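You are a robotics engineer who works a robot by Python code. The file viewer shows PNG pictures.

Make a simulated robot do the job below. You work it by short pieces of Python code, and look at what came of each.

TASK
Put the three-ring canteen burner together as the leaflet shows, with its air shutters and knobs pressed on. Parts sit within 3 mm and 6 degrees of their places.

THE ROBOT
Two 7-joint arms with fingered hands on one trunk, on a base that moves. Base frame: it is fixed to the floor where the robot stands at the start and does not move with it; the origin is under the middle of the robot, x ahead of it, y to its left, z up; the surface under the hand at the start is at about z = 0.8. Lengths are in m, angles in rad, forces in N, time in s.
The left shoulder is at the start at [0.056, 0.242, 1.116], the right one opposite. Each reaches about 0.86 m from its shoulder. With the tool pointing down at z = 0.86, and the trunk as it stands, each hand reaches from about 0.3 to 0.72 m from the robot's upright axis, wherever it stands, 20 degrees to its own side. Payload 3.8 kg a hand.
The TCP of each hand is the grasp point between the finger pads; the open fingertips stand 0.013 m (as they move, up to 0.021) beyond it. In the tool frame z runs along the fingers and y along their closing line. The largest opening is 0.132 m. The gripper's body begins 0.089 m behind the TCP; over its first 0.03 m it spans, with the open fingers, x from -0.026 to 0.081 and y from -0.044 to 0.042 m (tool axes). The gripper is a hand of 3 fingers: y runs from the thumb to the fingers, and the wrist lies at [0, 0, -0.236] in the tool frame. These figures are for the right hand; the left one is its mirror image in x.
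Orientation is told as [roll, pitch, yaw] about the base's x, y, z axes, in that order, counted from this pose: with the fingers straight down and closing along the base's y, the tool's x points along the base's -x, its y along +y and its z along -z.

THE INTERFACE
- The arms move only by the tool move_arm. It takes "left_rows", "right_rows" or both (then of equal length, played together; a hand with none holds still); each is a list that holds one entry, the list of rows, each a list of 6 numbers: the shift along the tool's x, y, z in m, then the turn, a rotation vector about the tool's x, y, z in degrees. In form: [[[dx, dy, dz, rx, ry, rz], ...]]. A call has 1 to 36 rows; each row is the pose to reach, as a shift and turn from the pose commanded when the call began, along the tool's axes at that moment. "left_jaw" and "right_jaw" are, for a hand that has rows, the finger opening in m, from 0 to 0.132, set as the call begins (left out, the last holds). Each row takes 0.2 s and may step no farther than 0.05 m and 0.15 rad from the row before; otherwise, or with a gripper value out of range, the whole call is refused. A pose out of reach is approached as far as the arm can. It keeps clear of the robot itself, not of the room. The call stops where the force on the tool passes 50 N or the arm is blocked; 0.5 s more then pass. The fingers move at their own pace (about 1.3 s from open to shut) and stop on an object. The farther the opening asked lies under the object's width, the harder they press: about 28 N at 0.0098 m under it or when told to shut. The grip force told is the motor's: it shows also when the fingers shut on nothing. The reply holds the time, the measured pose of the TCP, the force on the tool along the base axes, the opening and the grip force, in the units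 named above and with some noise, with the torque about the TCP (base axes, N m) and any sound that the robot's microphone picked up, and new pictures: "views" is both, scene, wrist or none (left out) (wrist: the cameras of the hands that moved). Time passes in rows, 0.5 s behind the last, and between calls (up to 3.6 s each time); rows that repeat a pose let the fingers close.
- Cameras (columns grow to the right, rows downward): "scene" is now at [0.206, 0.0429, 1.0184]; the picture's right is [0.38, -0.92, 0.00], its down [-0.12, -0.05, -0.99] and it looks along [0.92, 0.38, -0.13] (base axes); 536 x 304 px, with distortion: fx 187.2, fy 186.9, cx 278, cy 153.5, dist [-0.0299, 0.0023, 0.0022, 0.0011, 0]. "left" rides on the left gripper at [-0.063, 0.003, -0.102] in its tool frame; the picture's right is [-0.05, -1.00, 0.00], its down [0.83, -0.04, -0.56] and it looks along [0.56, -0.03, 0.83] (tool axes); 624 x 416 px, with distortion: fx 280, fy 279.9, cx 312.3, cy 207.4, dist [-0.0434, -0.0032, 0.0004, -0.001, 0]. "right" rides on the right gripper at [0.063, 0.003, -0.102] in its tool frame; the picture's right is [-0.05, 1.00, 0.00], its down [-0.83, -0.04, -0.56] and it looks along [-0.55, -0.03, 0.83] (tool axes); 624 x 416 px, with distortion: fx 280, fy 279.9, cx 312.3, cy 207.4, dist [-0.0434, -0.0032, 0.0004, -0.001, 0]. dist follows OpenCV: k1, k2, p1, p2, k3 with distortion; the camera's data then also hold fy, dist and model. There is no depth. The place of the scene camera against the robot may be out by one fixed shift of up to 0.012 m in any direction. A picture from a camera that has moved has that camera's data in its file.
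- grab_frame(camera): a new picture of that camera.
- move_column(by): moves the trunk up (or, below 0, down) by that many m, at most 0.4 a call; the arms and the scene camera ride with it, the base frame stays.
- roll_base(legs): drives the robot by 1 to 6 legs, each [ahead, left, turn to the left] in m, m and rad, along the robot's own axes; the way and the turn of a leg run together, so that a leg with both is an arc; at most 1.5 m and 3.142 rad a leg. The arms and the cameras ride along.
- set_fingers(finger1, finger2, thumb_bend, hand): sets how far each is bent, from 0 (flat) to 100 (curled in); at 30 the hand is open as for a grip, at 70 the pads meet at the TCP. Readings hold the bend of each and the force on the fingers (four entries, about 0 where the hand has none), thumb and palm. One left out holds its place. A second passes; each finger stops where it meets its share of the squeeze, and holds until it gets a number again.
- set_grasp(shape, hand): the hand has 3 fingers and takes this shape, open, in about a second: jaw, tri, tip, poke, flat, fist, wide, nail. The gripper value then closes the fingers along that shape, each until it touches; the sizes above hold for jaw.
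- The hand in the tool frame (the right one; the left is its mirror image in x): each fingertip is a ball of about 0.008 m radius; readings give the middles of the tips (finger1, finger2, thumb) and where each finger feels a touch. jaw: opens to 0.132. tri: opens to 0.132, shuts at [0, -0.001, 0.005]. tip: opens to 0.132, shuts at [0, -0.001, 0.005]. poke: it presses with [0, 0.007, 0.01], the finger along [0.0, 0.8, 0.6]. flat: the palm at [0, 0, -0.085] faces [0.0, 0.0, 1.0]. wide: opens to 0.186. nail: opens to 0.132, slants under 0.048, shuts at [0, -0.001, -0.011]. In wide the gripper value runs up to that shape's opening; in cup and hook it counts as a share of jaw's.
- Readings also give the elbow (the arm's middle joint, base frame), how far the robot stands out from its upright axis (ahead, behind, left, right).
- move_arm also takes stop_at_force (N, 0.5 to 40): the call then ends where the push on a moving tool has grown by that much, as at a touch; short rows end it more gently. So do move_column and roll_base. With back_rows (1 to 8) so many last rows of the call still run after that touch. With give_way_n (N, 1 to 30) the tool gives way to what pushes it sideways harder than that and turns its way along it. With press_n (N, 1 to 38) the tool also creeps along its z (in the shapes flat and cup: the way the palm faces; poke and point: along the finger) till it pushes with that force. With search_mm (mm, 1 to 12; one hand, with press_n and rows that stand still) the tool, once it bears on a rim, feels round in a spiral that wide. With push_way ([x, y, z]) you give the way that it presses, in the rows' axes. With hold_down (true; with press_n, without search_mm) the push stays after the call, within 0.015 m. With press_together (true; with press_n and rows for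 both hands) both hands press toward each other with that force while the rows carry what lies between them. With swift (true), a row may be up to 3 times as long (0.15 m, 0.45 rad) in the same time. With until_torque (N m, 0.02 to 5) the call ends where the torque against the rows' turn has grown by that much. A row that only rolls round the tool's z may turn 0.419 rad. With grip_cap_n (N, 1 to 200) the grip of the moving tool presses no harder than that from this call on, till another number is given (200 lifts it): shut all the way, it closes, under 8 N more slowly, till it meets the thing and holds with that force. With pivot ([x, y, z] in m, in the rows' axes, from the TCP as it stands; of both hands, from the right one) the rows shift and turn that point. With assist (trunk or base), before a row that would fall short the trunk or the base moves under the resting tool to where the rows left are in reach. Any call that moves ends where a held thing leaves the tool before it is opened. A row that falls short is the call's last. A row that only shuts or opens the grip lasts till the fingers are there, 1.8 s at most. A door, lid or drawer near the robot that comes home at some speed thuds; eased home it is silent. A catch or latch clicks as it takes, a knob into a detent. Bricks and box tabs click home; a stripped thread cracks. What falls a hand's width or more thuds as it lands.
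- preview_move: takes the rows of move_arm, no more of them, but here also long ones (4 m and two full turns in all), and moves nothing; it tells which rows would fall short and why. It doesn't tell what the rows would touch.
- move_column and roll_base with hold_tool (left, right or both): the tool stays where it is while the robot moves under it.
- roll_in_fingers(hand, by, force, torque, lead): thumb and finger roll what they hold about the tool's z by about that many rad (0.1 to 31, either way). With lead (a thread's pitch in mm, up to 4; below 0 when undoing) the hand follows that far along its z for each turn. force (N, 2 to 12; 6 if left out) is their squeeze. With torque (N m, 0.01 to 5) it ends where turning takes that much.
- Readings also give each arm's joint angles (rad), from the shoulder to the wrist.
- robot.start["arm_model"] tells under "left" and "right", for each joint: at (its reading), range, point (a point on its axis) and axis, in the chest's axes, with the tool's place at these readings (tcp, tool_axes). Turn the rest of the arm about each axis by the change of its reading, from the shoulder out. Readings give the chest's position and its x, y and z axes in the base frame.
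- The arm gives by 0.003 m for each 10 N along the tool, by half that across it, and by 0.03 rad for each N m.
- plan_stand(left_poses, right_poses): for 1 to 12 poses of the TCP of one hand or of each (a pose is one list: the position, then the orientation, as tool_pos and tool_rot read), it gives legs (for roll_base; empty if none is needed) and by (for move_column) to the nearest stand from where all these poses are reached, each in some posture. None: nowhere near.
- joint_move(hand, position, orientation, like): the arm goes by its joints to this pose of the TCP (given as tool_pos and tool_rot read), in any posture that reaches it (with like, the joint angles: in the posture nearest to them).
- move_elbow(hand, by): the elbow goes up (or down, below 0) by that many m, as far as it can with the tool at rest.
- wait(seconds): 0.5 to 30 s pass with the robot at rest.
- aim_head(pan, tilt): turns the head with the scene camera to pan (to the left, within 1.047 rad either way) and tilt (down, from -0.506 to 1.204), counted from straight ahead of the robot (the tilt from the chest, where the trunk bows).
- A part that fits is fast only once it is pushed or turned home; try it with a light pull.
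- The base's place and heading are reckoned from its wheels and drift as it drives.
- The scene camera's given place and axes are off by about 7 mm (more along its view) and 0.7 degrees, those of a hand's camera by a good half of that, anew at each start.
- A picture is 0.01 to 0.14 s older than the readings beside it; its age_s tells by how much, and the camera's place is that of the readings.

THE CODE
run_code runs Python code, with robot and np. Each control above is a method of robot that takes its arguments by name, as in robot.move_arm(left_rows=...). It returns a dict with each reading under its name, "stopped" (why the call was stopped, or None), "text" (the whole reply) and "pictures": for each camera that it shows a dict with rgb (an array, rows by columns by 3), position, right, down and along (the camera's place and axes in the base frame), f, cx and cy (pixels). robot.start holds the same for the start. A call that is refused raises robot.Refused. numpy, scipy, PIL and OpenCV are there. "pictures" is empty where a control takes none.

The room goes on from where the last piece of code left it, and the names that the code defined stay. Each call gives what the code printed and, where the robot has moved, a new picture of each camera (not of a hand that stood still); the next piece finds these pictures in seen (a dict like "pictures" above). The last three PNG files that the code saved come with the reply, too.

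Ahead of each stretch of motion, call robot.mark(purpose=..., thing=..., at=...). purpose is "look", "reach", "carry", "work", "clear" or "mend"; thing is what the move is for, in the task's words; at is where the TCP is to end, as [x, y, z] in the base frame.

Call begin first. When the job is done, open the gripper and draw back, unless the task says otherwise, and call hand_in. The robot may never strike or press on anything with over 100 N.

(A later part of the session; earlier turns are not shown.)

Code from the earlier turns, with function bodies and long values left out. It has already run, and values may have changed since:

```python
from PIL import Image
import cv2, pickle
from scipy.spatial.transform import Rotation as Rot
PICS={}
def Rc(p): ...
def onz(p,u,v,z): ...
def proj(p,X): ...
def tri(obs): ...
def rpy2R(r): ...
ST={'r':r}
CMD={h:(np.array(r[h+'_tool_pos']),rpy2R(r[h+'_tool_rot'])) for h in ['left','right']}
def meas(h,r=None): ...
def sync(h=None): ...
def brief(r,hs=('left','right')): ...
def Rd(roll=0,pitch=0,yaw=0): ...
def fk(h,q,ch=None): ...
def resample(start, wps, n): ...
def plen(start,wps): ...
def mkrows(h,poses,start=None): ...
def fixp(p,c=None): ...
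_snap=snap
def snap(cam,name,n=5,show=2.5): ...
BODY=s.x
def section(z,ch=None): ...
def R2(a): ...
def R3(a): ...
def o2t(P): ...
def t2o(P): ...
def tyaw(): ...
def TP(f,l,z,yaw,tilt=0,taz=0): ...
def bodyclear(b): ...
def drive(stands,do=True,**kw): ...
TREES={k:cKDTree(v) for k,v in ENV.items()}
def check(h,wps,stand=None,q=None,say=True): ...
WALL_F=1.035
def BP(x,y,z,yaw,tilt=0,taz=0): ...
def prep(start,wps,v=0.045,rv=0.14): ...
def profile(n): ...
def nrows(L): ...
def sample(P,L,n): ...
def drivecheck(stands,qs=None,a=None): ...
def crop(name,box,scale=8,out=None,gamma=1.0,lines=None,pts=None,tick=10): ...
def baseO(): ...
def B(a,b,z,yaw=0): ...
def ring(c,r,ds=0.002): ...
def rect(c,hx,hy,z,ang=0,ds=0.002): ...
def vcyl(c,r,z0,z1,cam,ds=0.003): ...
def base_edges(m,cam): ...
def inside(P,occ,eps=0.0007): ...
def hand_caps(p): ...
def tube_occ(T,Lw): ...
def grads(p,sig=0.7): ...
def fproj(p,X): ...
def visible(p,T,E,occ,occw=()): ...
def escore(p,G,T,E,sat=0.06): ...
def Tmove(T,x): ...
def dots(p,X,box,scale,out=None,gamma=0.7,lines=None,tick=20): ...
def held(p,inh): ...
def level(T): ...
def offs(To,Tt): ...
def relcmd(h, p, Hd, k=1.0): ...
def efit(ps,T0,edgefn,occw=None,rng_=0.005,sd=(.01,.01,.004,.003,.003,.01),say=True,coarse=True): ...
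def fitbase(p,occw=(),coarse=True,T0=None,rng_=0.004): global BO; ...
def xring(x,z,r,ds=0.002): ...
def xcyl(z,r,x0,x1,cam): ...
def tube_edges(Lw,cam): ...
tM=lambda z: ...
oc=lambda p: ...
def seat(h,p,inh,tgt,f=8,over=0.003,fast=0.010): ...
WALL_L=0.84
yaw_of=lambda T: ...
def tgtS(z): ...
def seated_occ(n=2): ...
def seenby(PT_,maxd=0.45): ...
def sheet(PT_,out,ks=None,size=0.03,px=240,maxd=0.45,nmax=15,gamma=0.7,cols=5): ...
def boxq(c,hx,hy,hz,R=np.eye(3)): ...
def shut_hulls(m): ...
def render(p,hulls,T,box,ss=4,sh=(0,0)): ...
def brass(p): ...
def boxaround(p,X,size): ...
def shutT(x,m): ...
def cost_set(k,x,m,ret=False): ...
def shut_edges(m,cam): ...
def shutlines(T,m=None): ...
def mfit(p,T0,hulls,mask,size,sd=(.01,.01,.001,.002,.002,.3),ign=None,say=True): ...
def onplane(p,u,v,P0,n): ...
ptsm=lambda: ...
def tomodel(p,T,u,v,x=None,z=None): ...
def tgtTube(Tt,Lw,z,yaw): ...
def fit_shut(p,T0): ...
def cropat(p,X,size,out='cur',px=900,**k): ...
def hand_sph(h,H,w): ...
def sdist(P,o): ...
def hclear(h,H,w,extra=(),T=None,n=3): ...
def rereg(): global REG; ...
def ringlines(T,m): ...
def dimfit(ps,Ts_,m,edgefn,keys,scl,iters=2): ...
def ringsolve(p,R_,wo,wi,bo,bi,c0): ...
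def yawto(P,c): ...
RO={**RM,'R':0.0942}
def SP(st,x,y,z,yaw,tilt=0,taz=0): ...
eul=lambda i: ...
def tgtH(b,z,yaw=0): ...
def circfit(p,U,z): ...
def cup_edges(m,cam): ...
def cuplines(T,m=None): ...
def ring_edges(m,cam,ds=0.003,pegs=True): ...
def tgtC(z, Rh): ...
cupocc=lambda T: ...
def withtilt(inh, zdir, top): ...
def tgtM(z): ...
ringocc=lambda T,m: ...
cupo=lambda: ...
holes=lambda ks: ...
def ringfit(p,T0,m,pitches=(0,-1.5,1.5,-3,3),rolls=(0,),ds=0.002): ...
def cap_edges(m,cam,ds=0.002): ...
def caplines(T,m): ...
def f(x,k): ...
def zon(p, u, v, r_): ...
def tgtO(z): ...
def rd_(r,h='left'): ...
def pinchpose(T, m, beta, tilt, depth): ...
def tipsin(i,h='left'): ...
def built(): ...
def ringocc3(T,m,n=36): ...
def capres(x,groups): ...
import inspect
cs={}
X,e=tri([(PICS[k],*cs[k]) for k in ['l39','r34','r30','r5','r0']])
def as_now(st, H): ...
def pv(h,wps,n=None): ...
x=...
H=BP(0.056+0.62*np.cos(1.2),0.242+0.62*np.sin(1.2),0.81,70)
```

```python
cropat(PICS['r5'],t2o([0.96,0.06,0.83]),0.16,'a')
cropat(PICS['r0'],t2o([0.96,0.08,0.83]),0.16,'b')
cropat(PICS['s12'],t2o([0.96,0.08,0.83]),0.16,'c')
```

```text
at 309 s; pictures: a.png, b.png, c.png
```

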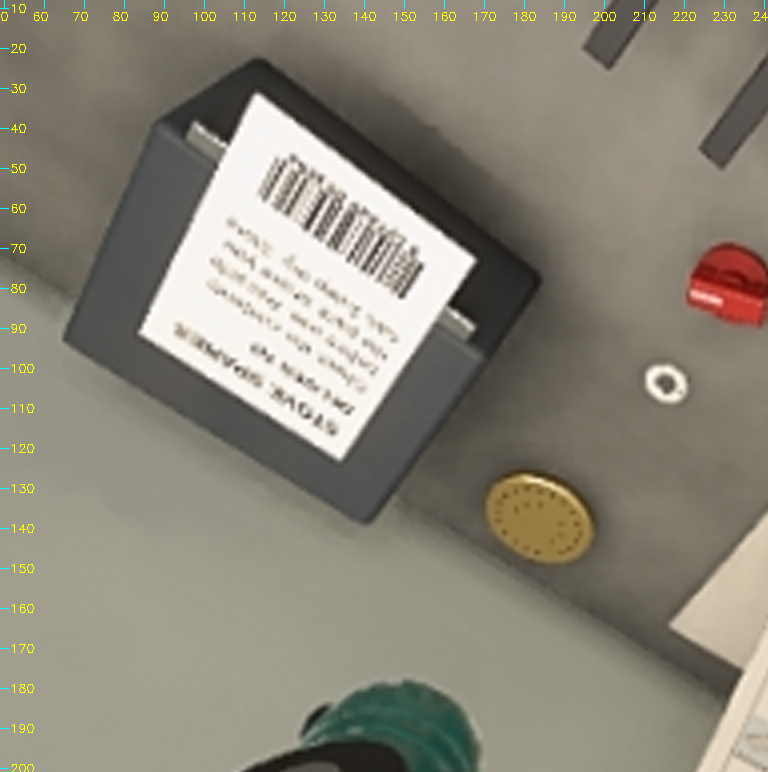

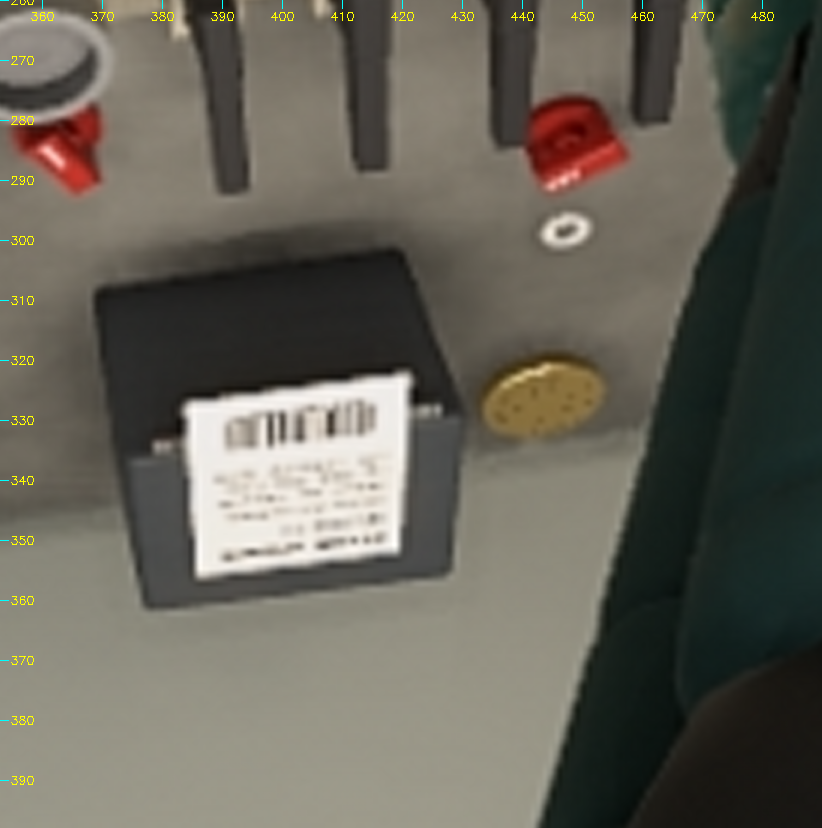

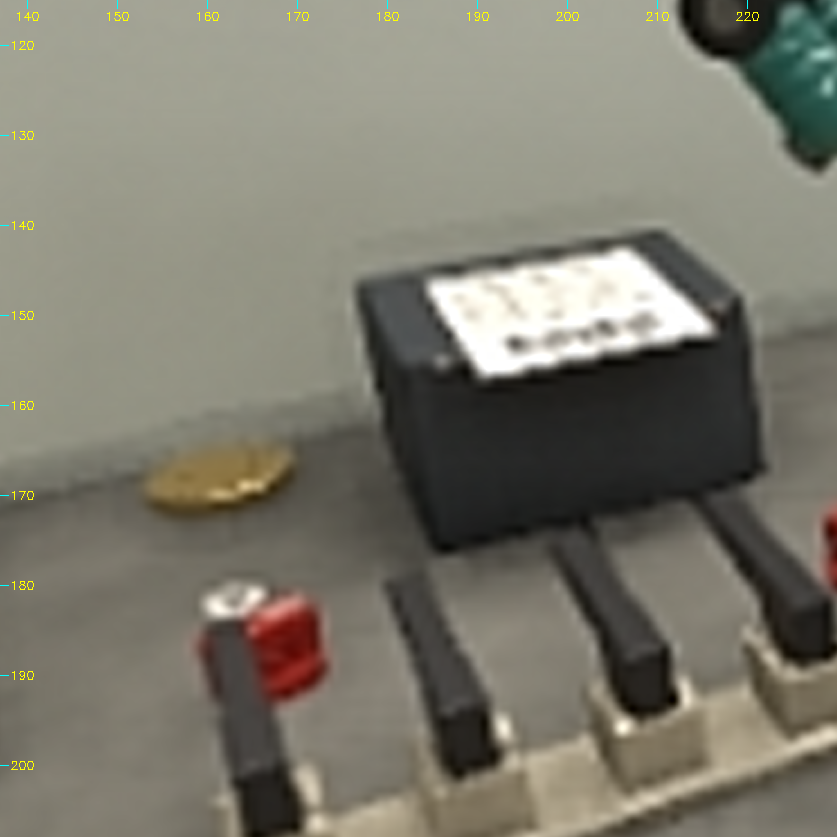

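```python
P_=PICS
for nm,obs in dict(backtop=[('r5',141,139),('r0',428,355.5),('s12',176.6,146.3)],fronttop=[('r5',170.3,97),('r0',430,329),('s12',181.5,156)],frontbot=[('r5',184.3,78),('r0',420,301.5),('s12',185.7,176.3)],
   backtopR=[('r5',64.5,93),('r0',377,361.3),('s12',210.5,140.5)],frontbotR=[('r5',114,22.5),('r0',368.5,308.5),('s12',222,167)],cap=[('r5',184,137.3),('r0',443.5,326.5),('s12',161.4,168.3)]).items():
    X,e=tri([(P_[k],u,v) for k,u,v in obs]);print(nm,o2t(X).round(4),e)
for k,uv in [('r5',(149,132)),('r5',(232,181)),('r5',(216,164.5)),('r5',(60,81)),('r0',(432,336)),('r0',(458,331.5)),('s12',(140,171.5)),('s12',(177,162))]:
    print(k,uv,o2t(onz(P_[k],*uv,0.801)).round(4))
print(WALL_F,WALL_L,TREES.keys())
```

```text
backtop [0.9919 0.0831 0.8773] [array([-0.1,  1.6]), array([ 2.1, -0. ]), array([2. , 0.5])]
fronttop [0.8883 0.0866 0.8741] [array([0.4, 2.1]), array([ 2. , -0.2]), array([2.3, 0.3])]
frontbot [0.8886 0.0869 0.8045] [array([-0. ,  1.3]), array([1.7, 0.1]), array([1.7, 0.3])]
backtopR [ 0.9876 -0.0344  0.8779] [array([-0.2,  1.4]), array([2.2, 0.7]), array([1.7, 0.7])]
frontbotR [ 0.8815 -0.0307  0.8073] [array([-1.2,  0.7]), array([2.1, 0.3]), array([1.4, 0.6])]
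cap [0.9962 0.1427 0.8088] [array([0.2, 1.6]), array([ 1.5, -0.5]), array([2. , 0.1])]
r5 (149, 132) [1.0356 0.0858 0.801 ]
r5 (232, 181) [1.0343 0.2762 0.801 ]
r5 (216, 164.5) [1.0168 0.2241 0.801 ]
r5 (60, 81) [ 1.0403 -0.0703  0.801 ]
r0 (432, 336) [1.0467 0.1141 0.801 ]
r0 (458, 331.5) [1.0445 0.1811 0.801 ]
s12 (140, 171.5) [1.0367 0.2119 0.801 ]
s12 (177, 162) [1.0531 0.0909 0.801 ]
1.035 0.84 dict_keys(['leaflet', 'mleaf', 'labelbox', 'leaf3'])
at 309 s; pictures: none, as the robot has not moved
```

```python
ks=['start_scene','h_r','h_c','h_l','h_d','s1','s2','s3','s4','s5','s6','s7','s8','s9','s10']
ims=[PICS[k]['rgb'].copy() for k in ks]
for k,im in zip(ks,ims): cv2.putText(im,k,(5,20),cv2.FONT_HERSHEY_SIMPLEX,0.7,(255,255,0),2)
Image.fromarray(np.vstack([np.hstack(ims[i:i+3]) for i in range(0,15,3)])).save('a.png')
ks=['r17','r18','r20','r21','r22','r23','r24','r25','l43','l44','l45','l46']
ims=[cv2.resize(PICS[k]['rgb'],(468,312)) for k in ks]
for k,im in zip(ks,ims): cv2.putText(im,k,(5,20),cv2.FONT_HERSHEY_SIMPLEX,0.7,(255,255,0),2)
Image.fromarray(np.vstack([np.hstack(ims[i:i+3]) for i in range(0,12,3)])).save('b.png')
```

```text
at 309 s; pictures: a.png, b.png
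```

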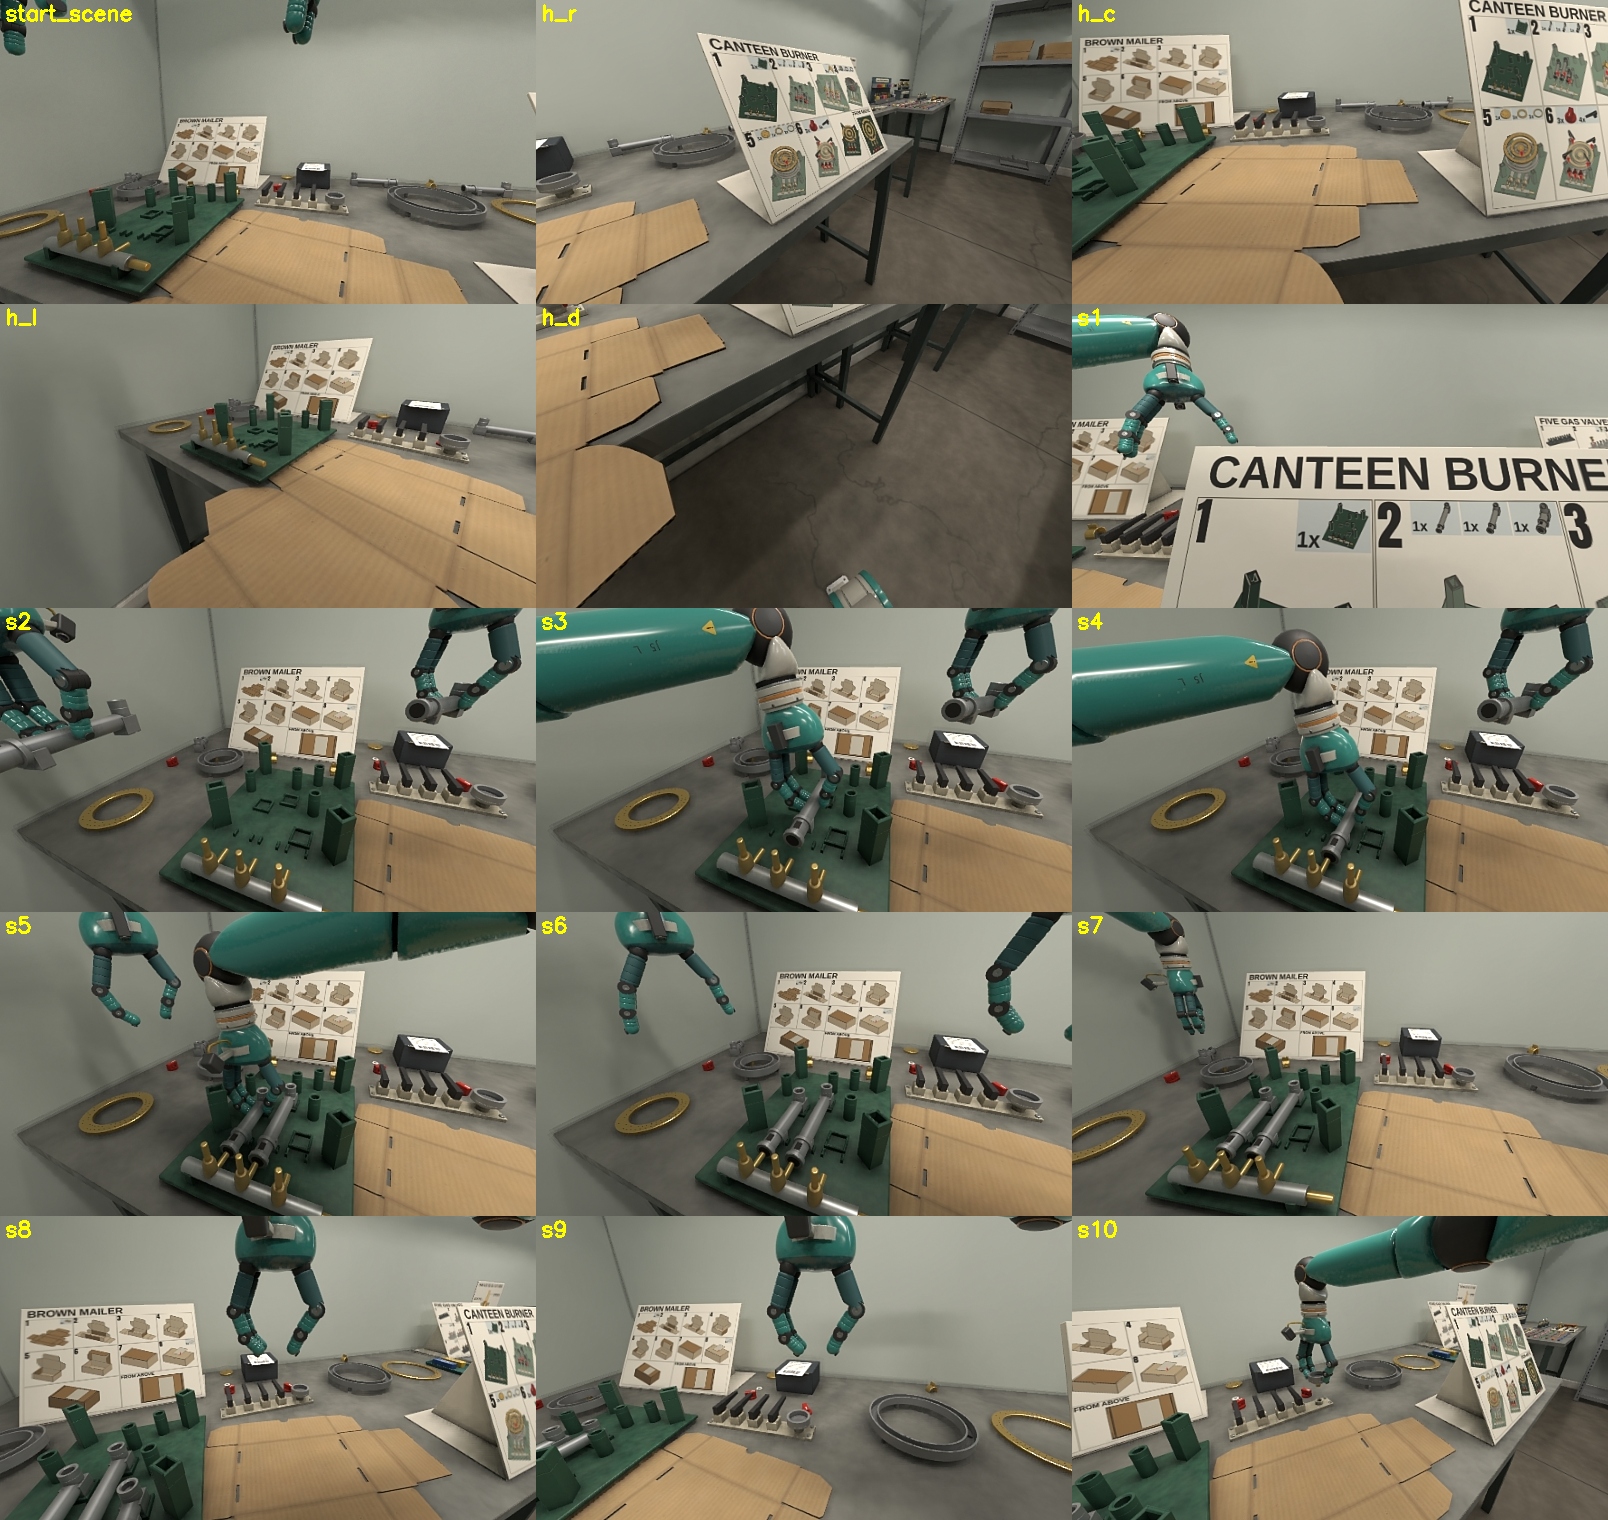

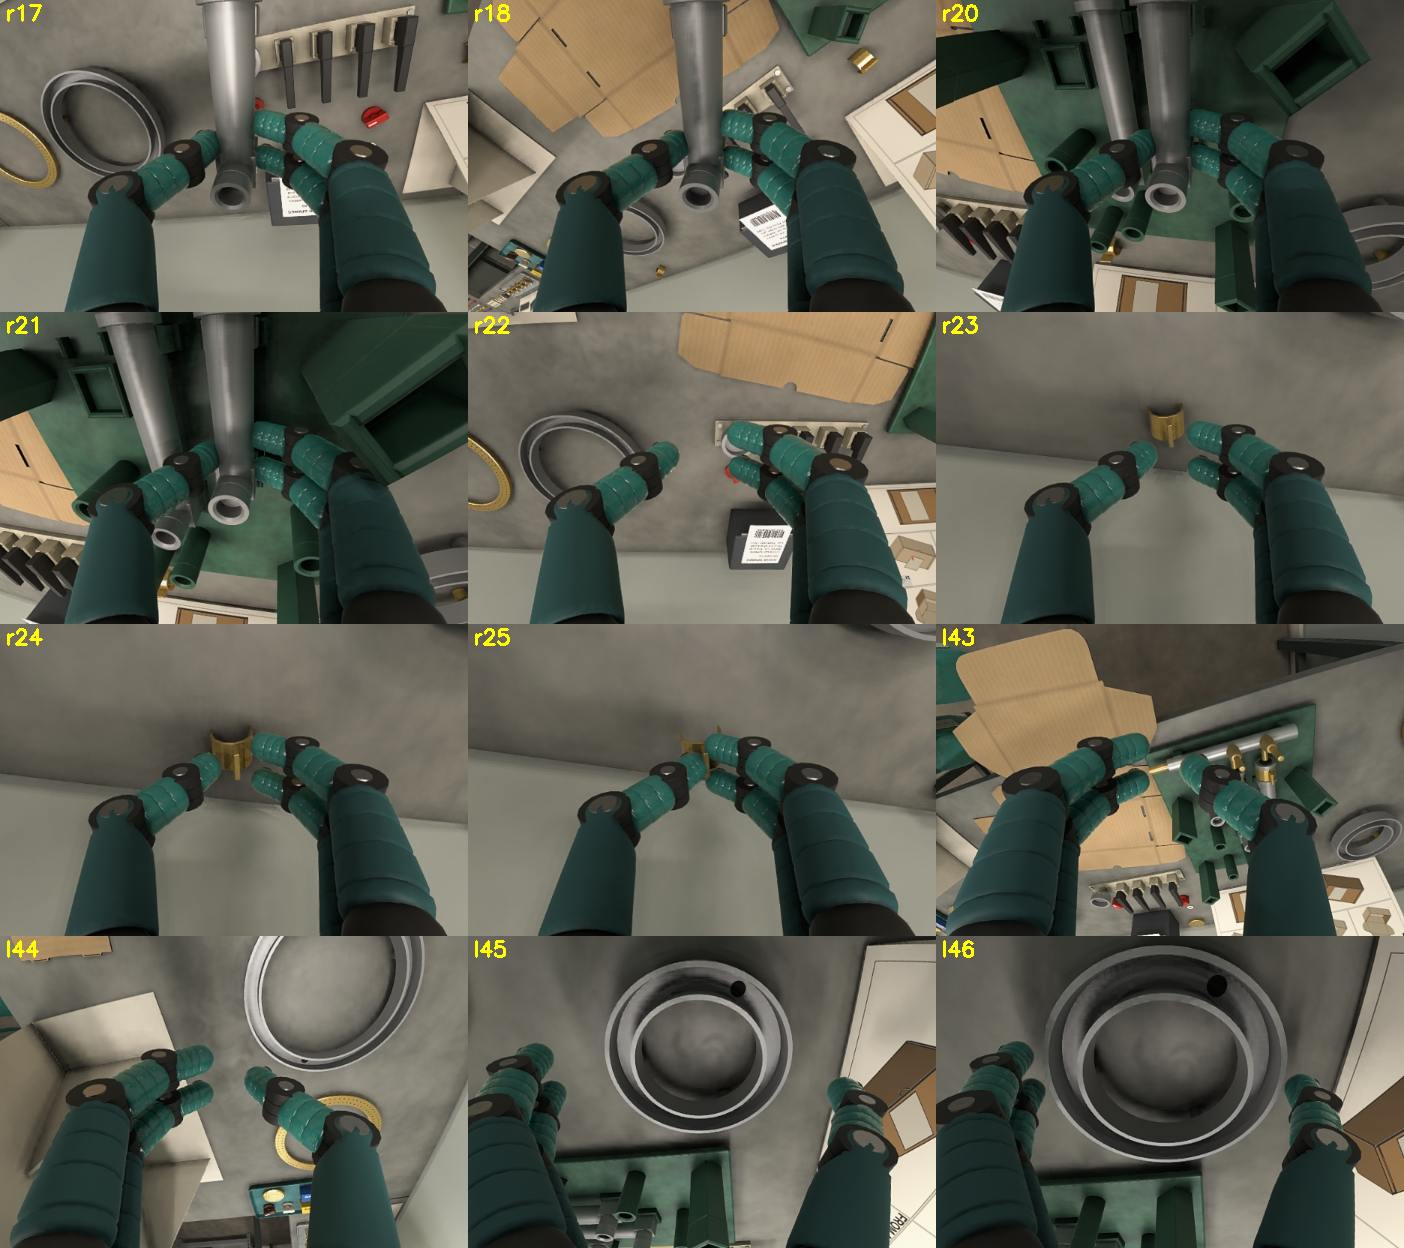

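```python
def boxpts(lo,hi,n=12):
    g=np.stack(np.meshgrid(*[np.linspace(a,b,n) for a,b in zip(lo,hi)]),-1).reshape(-1,3);return g
from scipy.spatial import cKDTree
TREES['labelbox']=cKDTree(boxpts([0.87,-0.034,0.801],[0.992,0.086,0.879],16))
WALL_F=1.037
Cst=np.array([0.205,-0.225,-45.])
route=[[0.065,-0.135,-17],[0.13,-0.215,-35],list(Cst)]
drive(route,do=False)
p0,R0=CMD['left'];cen=t2o([0.575,0.351,0]);u=np.r_[(cen-p0)[:2],0];u/=np.linalg.norm(u)
w1=[(p0+u*0.0012+[0,0,0.015],R0,0.008),(p0+u*0.0012+[0,0,0.06],R0),BP(0.36,0.60,0.99,130)]
q1=check('left',w1)
drivecheck(route,dict(left=q1,right=ST['r']['right_joint angles']))
wps=[TP(0.93,0.12,0.95,170,4,0),TP(0.99,0.157,0.90,180,4,0),TP(0.996,0.157,0.814,180,4,0)]
q2=check('left',wps,Cst,q1)
q3=check('left',[TP(0.985,0.157,0.90,180,4,0),TP(0.85,0.17,0.95,190,2,0),TP(0.575,0.351,0.95,215),TP(0.575,0.351,0.90,215)],Cst,q2)
```

```text
leg [ 0.037 -0.103 -0.218] min clearance table, mailer [0.18  0.044]
leg [ 0.094 -0.044 -0.314] min clearance table, mailer [0.101 0.058]
leg [ 0.064  0.041 -0.175] min clearance table, mailer [0.018 0.015]
left err max 0.0000/0.000 end 0.0000 q [ 0.42  2.02 -0.6   1.88 -1.61  1.1   1.43] elbowT [0.13  0.509 1.312] {}
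arms on the drive: {('right', 'leaflet'): (0.071, 'tips'), ('left', 'labelbox'): (0.1, 'tips')}
left err max 0.0341/0.042 end 0.0341 q [ 0.74  1.21 -0.5   0.33 -2.13  1.44  1.98] elbowT [0.693 0.021 1.109] {'labelbox': (0.001, 'hand'), 'backwall': (-0.018, 'hand'), 'mleaf': (0.076, 'hand')}
left err max 0.1097/0.278 end 0.1051 q [-0.29  1.39  0.19  0.03 -1.73  1.74  1.73] elbowT [0.589 0.188 1.131] {'mleaf': (0.038, 'wrist'), 'labelbox': (-0.001, 'hand'), 'backwall': (-0.01, 'wrist')}
at 309 s; pictures: none, as the robot has not moved
```

```python
H=TP(0.996,0.157,0.814,180,4,0);Hn=as_now(Cst,H);b=ST['r']['robot x, y, heading']
print('body rel',R3(-b[2])@(Hn[0]-[b[0],b[1],0]))
for q in (np.array([0.4,1.45,-1.01,0.44,-0.53,1.01,-1.2]),q2):
    p,R_,pts,_=fk('left',q);print((R3(-b[2])@(pts-[b[0],b[1],0]).T).T.round(3),np.linalg.norm(pts[5]-pts[1]),R3(-b[2])@(p-[b[0],b[1],0]))
for q4 in (0.035,0.1,0.2,0.3,0.4,0.5,0.6,0.8):
    q=np.array([0.4,1.45,-1.01,q4,-0.53,1.01,-1.2]);p,R_,pts,_=fk('left',q);print(q4,np.linalg.norm(pts[5]-pts[1]).round(4))
```

```text
body rel [0.28920667 0.82943625 0.814     ]
[[0.005 0.176 1.182]
 [0.014 0.245 1.182]
 [0.028 0.34  1.172]
 [0.082 0.556 1.127]
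 [0.106 0.651 1.107]
 [0.195 0.815 1.029]
 [0.215 0.816 0.977]] 0.6179482112664676 [0.28066433 0.81903896 0.80863255]
[[0.005 0.176 1.182]
 [0.02  0.244 1.185]
 [0.057 0.33  1.161]
 [0.171 0.52  1.109]
 [0.213 0.607 1.085]
 [0.347 0.752 1.045]
 [0.33  0.764 0.993]] 0.6211775375373939 [0.2740134  0.80103414 0.82519098]
0.035 0.6209
0.1 0.6221
0.2 0.6228
0.3 0.6218
0.4 0.6194
0.5 0.6154
0.6 0.6098
0.8 0.5942
at 309 s; pictures: none, as the robot has not moved
```

```python
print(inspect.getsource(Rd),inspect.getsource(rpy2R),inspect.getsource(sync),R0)
import types
used=set()
def names(c):
    s=set(c.co_names)
    for k in c.co_consts:
        if isinstance(k,types.CodeType): s|=names(k)
    return s
G=globals()
for k,v in list(G.items()):
    if isinstance(v,types.FunctionType) and v.__globals__ is G:
        for n in names(v.__code__):
            if n in G and not isinstance(G[n],(types.FunctionType,types.ModuleType,type)): used.add((n,k))
d={}
for n,k in used: d.setdefault(n,[]).append(k)
for n in sorted(d): print(n,type(G[n]).__name__,d[n][:6])
```

```text
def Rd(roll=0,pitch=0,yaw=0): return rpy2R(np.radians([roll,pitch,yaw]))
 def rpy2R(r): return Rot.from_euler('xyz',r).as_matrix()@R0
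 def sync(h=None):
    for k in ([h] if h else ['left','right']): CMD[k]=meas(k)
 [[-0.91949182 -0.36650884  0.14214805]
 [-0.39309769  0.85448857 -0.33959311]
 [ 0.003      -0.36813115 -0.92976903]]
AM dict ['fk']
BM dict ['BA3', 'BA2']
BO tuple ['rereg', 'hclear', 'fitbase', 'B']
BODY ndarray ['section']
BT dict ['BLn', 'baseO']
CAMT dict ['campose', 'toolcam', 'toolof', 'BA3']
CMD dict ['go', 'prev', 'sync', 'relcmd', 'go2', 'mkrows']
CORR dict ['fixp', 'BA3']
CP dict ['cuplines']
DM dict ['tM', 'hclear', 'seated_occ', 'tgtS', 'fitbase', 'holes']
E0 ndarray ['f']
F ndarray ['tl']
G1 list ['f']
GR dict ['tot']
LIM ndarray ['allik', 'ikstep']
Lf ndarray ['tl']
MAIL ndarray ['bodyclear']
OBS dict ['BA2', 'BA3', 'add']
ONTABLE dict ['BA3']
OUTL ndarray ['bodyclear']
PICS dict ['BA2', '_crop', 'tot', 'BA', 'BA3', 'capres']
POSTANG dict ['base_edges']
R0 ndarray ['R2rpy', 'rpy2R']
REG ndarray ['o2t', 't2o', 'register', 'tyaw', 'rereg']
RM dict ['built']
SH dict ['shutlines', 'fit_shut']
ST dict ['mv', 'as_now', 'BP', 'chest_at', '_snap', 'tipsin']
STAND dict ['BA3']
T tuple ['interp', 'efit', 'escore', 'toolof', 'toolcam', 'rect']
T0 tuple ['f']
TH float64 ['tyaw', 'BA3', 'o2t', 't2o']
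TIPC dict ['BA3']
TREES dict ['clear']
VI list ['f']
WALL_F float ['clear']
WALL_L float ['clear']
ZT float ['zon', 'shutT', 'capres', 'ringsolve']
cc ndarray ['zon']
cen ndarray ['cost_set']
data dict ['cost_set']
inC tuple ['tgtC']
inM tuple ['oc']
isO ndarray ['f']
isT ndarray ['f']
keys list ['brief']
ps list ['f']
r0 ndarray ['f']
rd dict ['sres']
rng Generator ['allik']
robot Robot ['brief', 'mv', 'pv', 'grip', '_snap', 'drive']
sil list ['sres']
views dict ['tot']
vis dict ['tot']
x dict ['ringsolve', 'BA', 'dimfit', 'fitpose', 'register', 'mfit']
at 309 s; pictures: none, as the robot has not moved
```

```python
_RDOWN=np.diag([-1.,1,-1]);R0=_RDOWN.copy()
def rpy2R(r): return Rot.from_euler('xyz',r).as_matrix()@_RDOWN
def R2rpy(R): return Rot.from_matrix(R@_RDOWN.T).as_euler('xyz')
sync()
for h_ in ('left','right'):
    a_,b_,_,_=fk(h_,ST['r'][h_+'_joint angles']);print(h_,a_-CMD[h_][0],Rot.from_matrix(b_.T@CMD[h_][1]).magnitude())
for d_ in (0.56,0.58,0.60,0.62,0.64):
    x=pv('left',[BP(0.47,0.35,0.98,105),BP(0.056+d_*np.cos(1.2),0.242+d_*np.sin(1.2),0.814,70)])
    print(d_,x['text'][:400].split('\n')[0]);print()
```

```text
left [ 0.0005264  -0.00033701 -0.00015475] 0.002688329892523987
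right [ 0.00020576 -0.00050881  0.0008052 ] 0.0016526184966644435
0.56 every row is in reach

0.58 every row is in reach

0.6 left hand would fall short: row 23 (row 23: the arm is stretched; short by 0.006 m and 0.0 rad; the last pose is in reach with the trunk moved by -0.05 m; with assist the robot looks for a place from which the rows are in reach)

0.62 left hand would fall short: row 24 (row 24: the arm is stretched; short by 0.031 m and 0.035 rad; the last pose is in reach with the trunk moved by -0.05 m; with assist the robot looks for a place from which the rows are in reach)

0.64 left hand would fall short: row 23, 24 (row 23: the arm is stretched; short by 0.018 m and 0.017 rad; no clear posture reaches the last pose from here; it does with the base 0.071 m ahead and 0.071 to the left; it does with the tool turned by [0.506, -0.122, 0.0] rad about the base axes; with assist the robot looks for a place from which the rows are in reach)
at 309 s; pictures: scene
```

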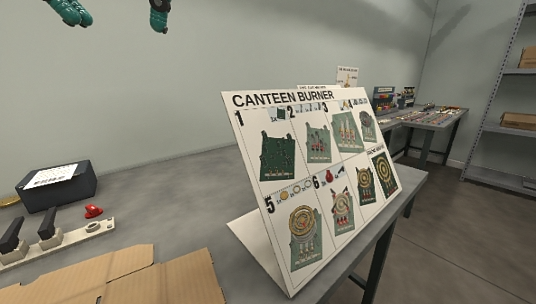

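```python
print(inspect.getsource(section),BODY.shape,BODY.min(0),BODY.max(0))
res=[]
for hd in range(-70,-19,5):
    for l_ in np.arange(-0.30,-0.10,0.005):
        for f_ in np.arange(0.10,0.26,0.005):
            st_=np.array([f_,l_,hd]);c_=bodyclear(st_)
            if c_[0]<0.015 or c_[1]<0.015: continue
            sh=st_[:2]+R2(np.radians(hd))@[0.014,0.245]
            res.append((np.linalg.norm(sh-[0.996,0.155]),f_,l_,hd,c_))
res.sort()
seenh=set()
for r_ in res:
    if r_[3] not in seenh: seenh.add(r_[3]);print(np.round(r_[:4],3),r_[4])
print(np.hypot(0.056+0.59*np.cos(1.2)-0.014,0.242+0.59*np.sin(1.2)-0.245))
```

```text
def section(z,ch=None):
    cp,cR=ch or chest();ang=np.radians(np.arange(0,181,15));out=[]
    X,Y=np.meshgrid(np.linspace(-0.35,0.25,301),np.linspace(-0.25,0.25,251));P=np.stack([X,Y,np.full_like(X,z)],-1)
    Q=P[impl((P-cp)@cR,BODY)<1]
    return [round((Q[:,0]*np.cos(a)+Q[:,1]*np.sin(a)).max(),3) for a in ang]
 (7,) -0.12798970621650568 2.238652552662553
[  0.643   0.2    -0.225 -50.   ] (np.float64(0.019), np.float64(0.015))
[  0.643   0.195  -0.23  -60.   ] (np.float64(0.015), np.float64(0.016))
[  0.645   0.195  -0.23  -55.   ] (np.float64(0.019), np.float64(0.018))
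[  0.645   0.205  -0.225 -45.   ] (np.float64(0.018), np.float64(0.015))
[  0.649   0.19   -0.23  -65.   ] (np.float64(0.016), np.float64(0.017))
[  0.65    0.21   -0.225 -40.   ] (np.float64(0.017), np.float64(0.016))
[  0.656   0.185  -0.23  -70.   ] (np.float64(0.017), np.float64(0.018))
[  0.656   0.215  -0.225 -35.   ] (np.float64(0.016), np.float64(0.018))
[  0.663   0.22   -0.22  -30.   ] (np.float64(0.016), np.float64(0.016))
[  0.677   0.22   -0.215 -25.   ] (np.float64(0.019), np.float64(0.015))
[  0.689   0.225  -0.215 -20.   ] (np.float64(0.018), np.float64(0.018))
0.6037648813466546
at 309 s; pictures: none, as the robot has not moved
```

```python
def mv(left=None,right=None,ljaw=None,rjaw=None,hold=0,quiet=False,nmin=1,rv=0.14,v=0.045,**kw):
    W={h:prep(CMD[h],w,v,rv) for h,w in (('left',left),('right',right)) if w}
    if rv>0.145 or v>0.048: kw['swift']=True
    n=max(nmin,max(nrows(L.sum()) for P,L in W.values()))
    PS={h:sample(P,L,n) for h,(P,L) in W.items()};PS={h:ps+[ps[-1]]*hold for h,ps in PS.items()}
    N=n+hold;k=0
    while k<N:
        m_=N-k if N-k<=36 else min(36,(N-k+1)//2)
        a={h+'_rows':[mkrows(h,ps[k:k+m_])] for h,ps in PS.items()}
        if k==0 and ljaw is not None:a['left_jaw']=ljaw
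        if k==0 and rjaw is not None:a['right_jaw']=rjaw
        r=robot.move_arm(**a,**kw);ST['r']=r;k+=m_
        for h,ps in PS.items():
            CMD[h]=ps[k-1];e=meas(h)[0]-CMD[h][0]
            if r['stopped'] or 'press_n' in kw or 'give_way_n' in kw or np.linalg.norm(e)>0.012:
                print('!! resync',h,'short of the last row by',np.round(meas(h)[0]-ps[-1][0],4));sync(h)
        if r['stopped']:break
    if not quiet:
        brief(r,list(W))
        for h in W: print('  T',o2t(meas(h)[0]).round(4),'err',(meas(h)[0]-CMD[h][0]).round(4),'elbowT',o2t(r[h+'_elbow']).round(3),'ff',r[h+'_finger forces'])
    return r
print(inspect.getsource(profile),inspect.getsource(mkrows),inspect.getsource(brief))
Cst=np.array([0.198,-0.228,-50.])
route=[[0.065,-0.135,-18],[0.125,-0.22,-38],list(Cst)]
drive(route,do=False)
Hc=CMD['left'];u_=np.r_[(t2o([0.575,0.351,0])-Hc[0])[:2],0];u_/=np.linalg.norm(u_)
w1=[(Hc[0]+u_*0.0012+[0,0,0.015],Hc[1],0.008),(Hc[0]+u_*0.0012+[0,0,0.06],Hc[1]),BP(0.36,0.60,0.99,150)]
q1=check('left',w1)
drivecheck(route,dict(left=q1,right=ST['r']['right_joint angles']))
wps=[TP(0.93,0.13,0.95,185,12,10),TP(0.98,0.157,0.87,190,15,10),TP(0.996,0.157,0.817,190,15,10)]
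q2=check('left',wps,Cst,q1)
q2b=check('left',[TP(0.94,0.157,0.814,190,1,10)],Cst,q2)
q3=check('left',[TP(0.93,0.157,0.90,190,1,10),TP(0.80,0.18,0.95,200,0,0),TP(0.575,0.351,0.95,230),TP(0.575,0.351,0.90,230)],Cst,q2b)
```

```text
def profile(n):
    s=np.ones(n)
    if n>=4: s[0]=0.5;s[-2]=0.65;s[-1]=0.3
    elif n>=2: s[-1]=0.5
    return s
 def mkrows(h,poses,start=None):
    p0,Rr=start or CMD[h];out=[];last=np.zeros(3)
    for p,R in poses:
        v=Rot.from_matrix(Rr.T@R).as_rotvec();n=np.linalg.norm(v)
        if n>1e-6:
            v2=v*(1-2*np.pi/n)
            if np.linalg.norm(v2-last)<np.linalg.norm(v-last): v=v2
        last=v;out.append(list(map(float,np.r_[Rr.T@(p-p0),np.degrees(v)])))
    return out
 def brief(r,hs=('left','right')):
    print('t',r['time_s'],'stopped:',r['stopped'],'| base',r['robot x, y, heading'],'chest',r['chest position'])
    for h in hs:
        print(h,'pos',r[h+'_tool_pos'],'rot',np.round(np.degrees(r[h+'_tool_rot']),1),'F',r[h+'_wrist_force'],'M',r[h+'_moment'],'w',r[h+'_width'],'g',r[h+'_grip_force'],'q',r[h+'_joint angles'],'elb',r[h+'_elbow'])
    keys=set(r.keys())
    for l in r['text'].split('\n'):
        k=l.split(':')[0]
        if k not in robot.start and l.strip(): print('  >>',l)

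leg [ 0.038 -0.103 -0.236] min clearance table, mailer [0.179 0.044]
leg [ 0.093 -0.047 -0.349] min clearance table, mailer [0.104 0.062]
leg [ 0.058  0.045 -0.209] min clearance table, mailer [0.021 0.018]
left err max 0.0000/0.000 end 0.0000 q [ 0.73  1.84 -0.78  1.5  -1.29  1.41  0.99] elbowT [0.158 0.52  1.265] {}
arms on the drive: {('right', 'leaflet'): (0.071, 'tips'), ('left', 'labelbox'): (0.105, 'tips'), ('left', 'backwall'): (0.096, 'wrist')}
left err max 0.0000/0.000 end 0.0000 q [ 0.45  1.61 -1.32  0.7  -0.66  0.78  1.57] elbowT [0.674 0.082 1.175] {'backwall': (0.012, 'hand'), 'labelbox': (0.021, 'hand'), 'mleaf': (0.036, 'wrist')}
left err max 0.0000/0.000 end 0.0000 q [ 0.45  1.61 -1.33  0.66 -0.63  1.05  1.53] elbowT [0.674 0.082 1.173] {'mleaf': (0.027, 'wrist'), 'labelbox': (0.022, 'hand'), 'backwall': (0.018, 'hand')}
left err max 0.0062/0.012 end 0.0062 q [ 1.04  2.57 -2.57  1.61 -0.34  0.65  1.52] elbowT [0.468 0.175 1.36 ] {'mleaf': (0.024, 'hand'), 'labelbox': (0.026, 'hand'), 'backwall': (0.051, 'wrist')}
at 309 s; pictures: none, as the robot has not moved
```

```python
robot.mark(purpose='clear',thing='outer ring body',at=list(map(float,w1[-1][0])))
mv(left=w1[:2],quiet=True);brief(ST['r'],['left'])
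robot.mark(purpose='reach',thing='small cap',at=list(map(float,t2o([0.996,0.157,0.817]))))
mv(left=w1[2:],ljaw=0.086,rv=0.24)
```

```text
t 310.2 stopped: None | base [0.0469, -0.0119, 0.101] chest [0.0324, -0.0108, 1.184]
left pos [0.4598, 0.5453, 0.9433] rot [-21.5   0.2  23.2] F [-0.2, 0.2, 0.6] M [-0.01, -0.03, 0.0] w 0.0264 g 0.0 q [0.833, 1.447, -0.688, 1.18, -1.223, 1.464, -1.375] elb [0.1364, 0.544, 1.1721]
  >> left joints allow a turn about the tool's z of: [1.571, -4.363]
t 313.1 stopped: None | base [0.0469, -0.0119, 0.101] chest [0.0322, -0.0109, 1.184]
left pos [0.346, 0.62, 0.9901] rot [ 1.000e-01 -2.000e-01  1.558e+02] F [0.2, 0.4, 0.3] M [-0.02, -0.03, -0.02] w 0.0841 g 0.0 q [0.717, 1.824, -0.752, 1.496, -1.297, 1.429, 0.995] elb [0.0618, 0.5486, 1.2612]
  >> left joints allow a turn about the tool's z of: [4.014, -1.92]
  T [0.4547 0.5417 0.9901] err [ 0.0014 -0.0013  0.0001] elbowT [0.162 0.522 1.261] ff [0.0, 0.0, 0.1, 0.1, 0.0, 0.0]
at 313 s; pictures: scene, left
```

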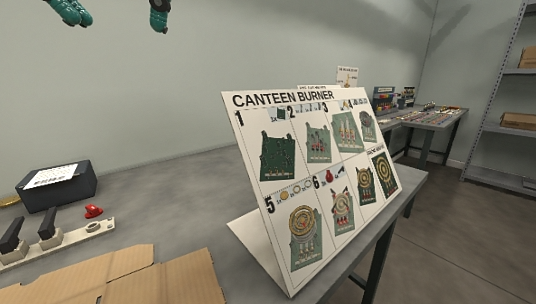

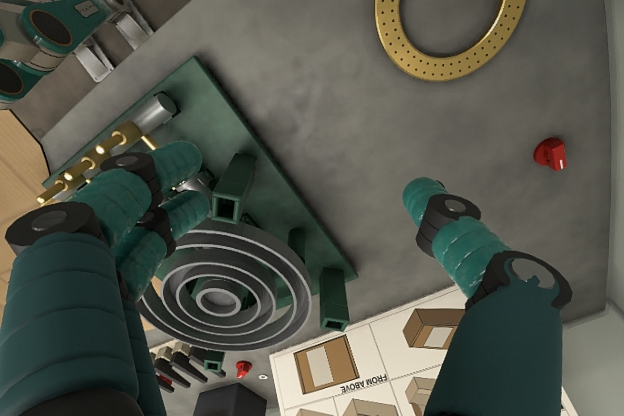

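```python
p=snap('left','l69',show=2)
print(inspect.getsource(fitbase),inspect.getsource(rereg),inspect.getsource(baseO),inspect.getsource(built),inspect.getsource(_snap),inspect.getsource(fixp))
drivecheck(route)
```

```text
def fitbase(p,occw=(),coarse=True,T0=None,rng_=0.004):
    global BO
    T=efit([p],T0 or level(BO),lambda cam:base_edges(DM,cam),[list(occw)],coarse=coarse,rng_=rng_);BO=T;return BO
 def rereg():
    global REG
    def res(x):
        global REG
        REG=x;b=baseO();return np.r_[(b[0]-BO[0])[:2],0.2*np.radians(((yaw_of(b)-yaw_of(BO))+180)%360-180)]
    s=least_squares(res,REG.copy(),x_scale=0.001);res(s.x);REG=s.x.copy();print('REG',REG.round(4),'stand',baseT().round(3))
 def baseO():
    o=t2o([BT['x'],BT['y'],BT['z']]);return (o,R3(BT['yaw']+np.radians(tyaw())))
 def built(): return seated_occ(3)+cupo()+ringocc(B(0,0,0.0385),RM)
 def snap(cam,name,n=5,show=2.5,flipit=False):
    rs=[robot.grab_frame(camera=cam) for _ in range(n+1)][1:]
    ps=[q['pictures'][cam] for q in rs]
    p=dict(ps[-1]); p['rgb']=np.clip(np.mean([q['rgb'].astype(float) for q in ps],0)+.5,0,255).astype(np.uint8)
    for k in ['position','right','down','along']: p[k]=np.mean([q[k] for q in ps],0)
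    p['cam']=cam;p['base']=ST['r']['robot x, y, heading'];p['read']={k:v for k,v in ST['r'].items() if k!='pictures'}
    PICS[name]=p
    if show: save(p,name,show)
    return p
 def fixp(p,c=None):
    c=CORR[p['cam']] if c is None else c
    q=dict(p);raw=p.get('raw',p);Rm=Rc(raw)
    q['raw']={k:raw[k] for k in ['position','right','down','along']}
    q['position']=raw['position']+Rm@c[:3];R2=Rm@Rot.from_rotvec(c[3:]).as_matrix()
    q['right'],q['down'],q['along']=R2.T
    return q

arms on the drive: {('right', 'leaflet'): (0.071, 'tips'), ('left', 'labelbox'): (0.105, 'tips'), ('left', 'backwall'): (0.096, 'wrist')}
at 313 s; pictures: l69.png
```

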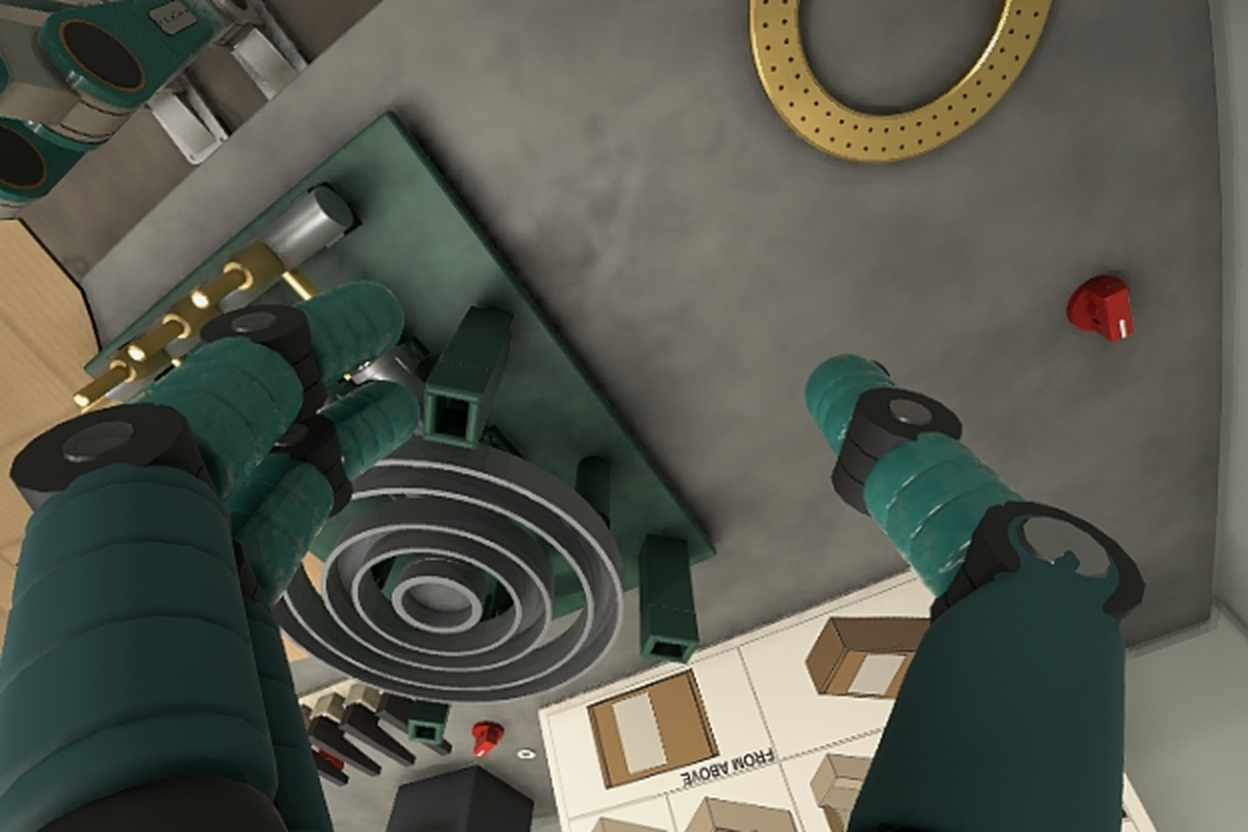

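```python
def allrings(): return built()+ringocc(B(0,0,0.0385),RO)
BO=level(baseO());fitbase(p,allrings(),rng_=0.008);rereg()
drive(route)
```

```text
efit n 1160 score 0.586 shift mm [-2.2 -2.3 -0.5] rot deg [ 0.13 -0.02 -0.1 ]
REG [ 0.0072 -0.0042 -0.0091] stand [ 0.05  -0.025 -4.402]
leg [ 0.036 -0.105 -0.237] min clearance table, mailer [0.179 0.042]
leg [ 0.093 -0.047 -0.349] min clearance table, mailer [0.104 0.062]
leg [ 0.058  0.045 -0.209] min clearance table, mailer [0.021 0.018]
t 317.1 stopped: None | base [0.2317, -0.1792, -0.687] chest [0.2123, -0.167, 1.1827]
left pos [0.8831, 0.0544, 0.9894] rot [ 1.000e-01 -2.000e-01  1.105e+02] F [-0.5, -0.4, -0.7] M [0.0, 0.0, 0.0] w 0.0841 g 0.0 q [0.717, 1.824, -0.752, 1.496, -1.299, 1.429, 0.993] elb [0.6281, 0.2052, 1.2596]
right pos [0.564, -0.5558, 1.1509] rot [  3.4  -9.7 -59.6] F [0.6, -0.4, -0.3] M [0.01, -0.03, 0.0] w 0.0614 g 0.1 q [1.859, 0.789, -1.121, 1.497, 1.667, -1.763, -0.094] elb [0.2626, -0.6349, 1.2985]
stand (table coords) [  0.203  -0.223 -49.551]
at 317 s; pictures: scene, right, left
```

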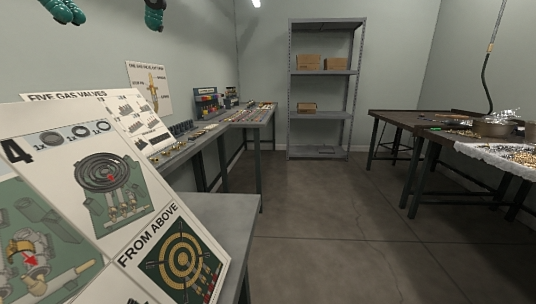

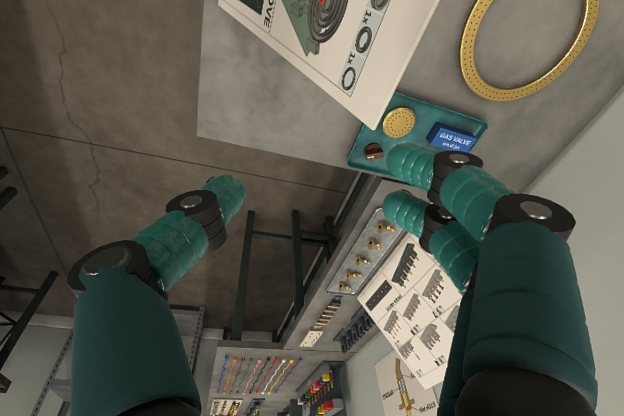

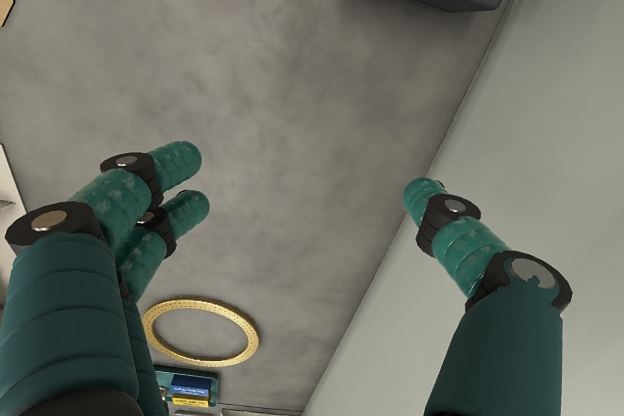

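```python
ps_=snap('scene','s13',n=8,show=0);pr_=snap('right','r40',show=0);pl_=snap('left','l70',show=2)
crop(ps_,(90,200,240,304),7,'a')
for uv in [(500,28),(440,152),(340,345),(303,414)]: print(o2t(onz(pl_,*uv,0.801)).round(4))
wps=[TP(0.915,0.06,0.975,165,8,10),TP(0.955,0.155,0.925,190,15,10)]
check('left',wps);print(pv('left',wps+[TP(0.98,0.157,0.87,190,15,10),TP(0.996,0.157,0.817,190,15,10),TP(0.94,0.157,0.814,190,1,10)])['text'])
```

```text
[ 1.0387 -0.0079  0.801 ]
[ 1.0404 -0.1311  0.801 ]
[ 1.0436 -0.5273  0.801 ]
[ 1.047  -0.8661  0.801 ]
left err max 0.0000/0.000 end 0.0000 q [ 0.43  2.   -1.28  1.16 -0.7   0.76  1.73] elbowT [0.631 0.113 1.29 ] {'labelbox': (0.061, 'tips'), 'backwall': (0.053, 'hand'), 'mleaf': (0.035, 'hand')}
every row is in reach
left fingertips at the last pose, as now bent (base frame): [[0.896, 0.273, 0.809], [0.919, 0.281, 0.809], [0.872, 0.374, 0.809]]
at 317 s; pictures: scene, l70.png, a.png
```

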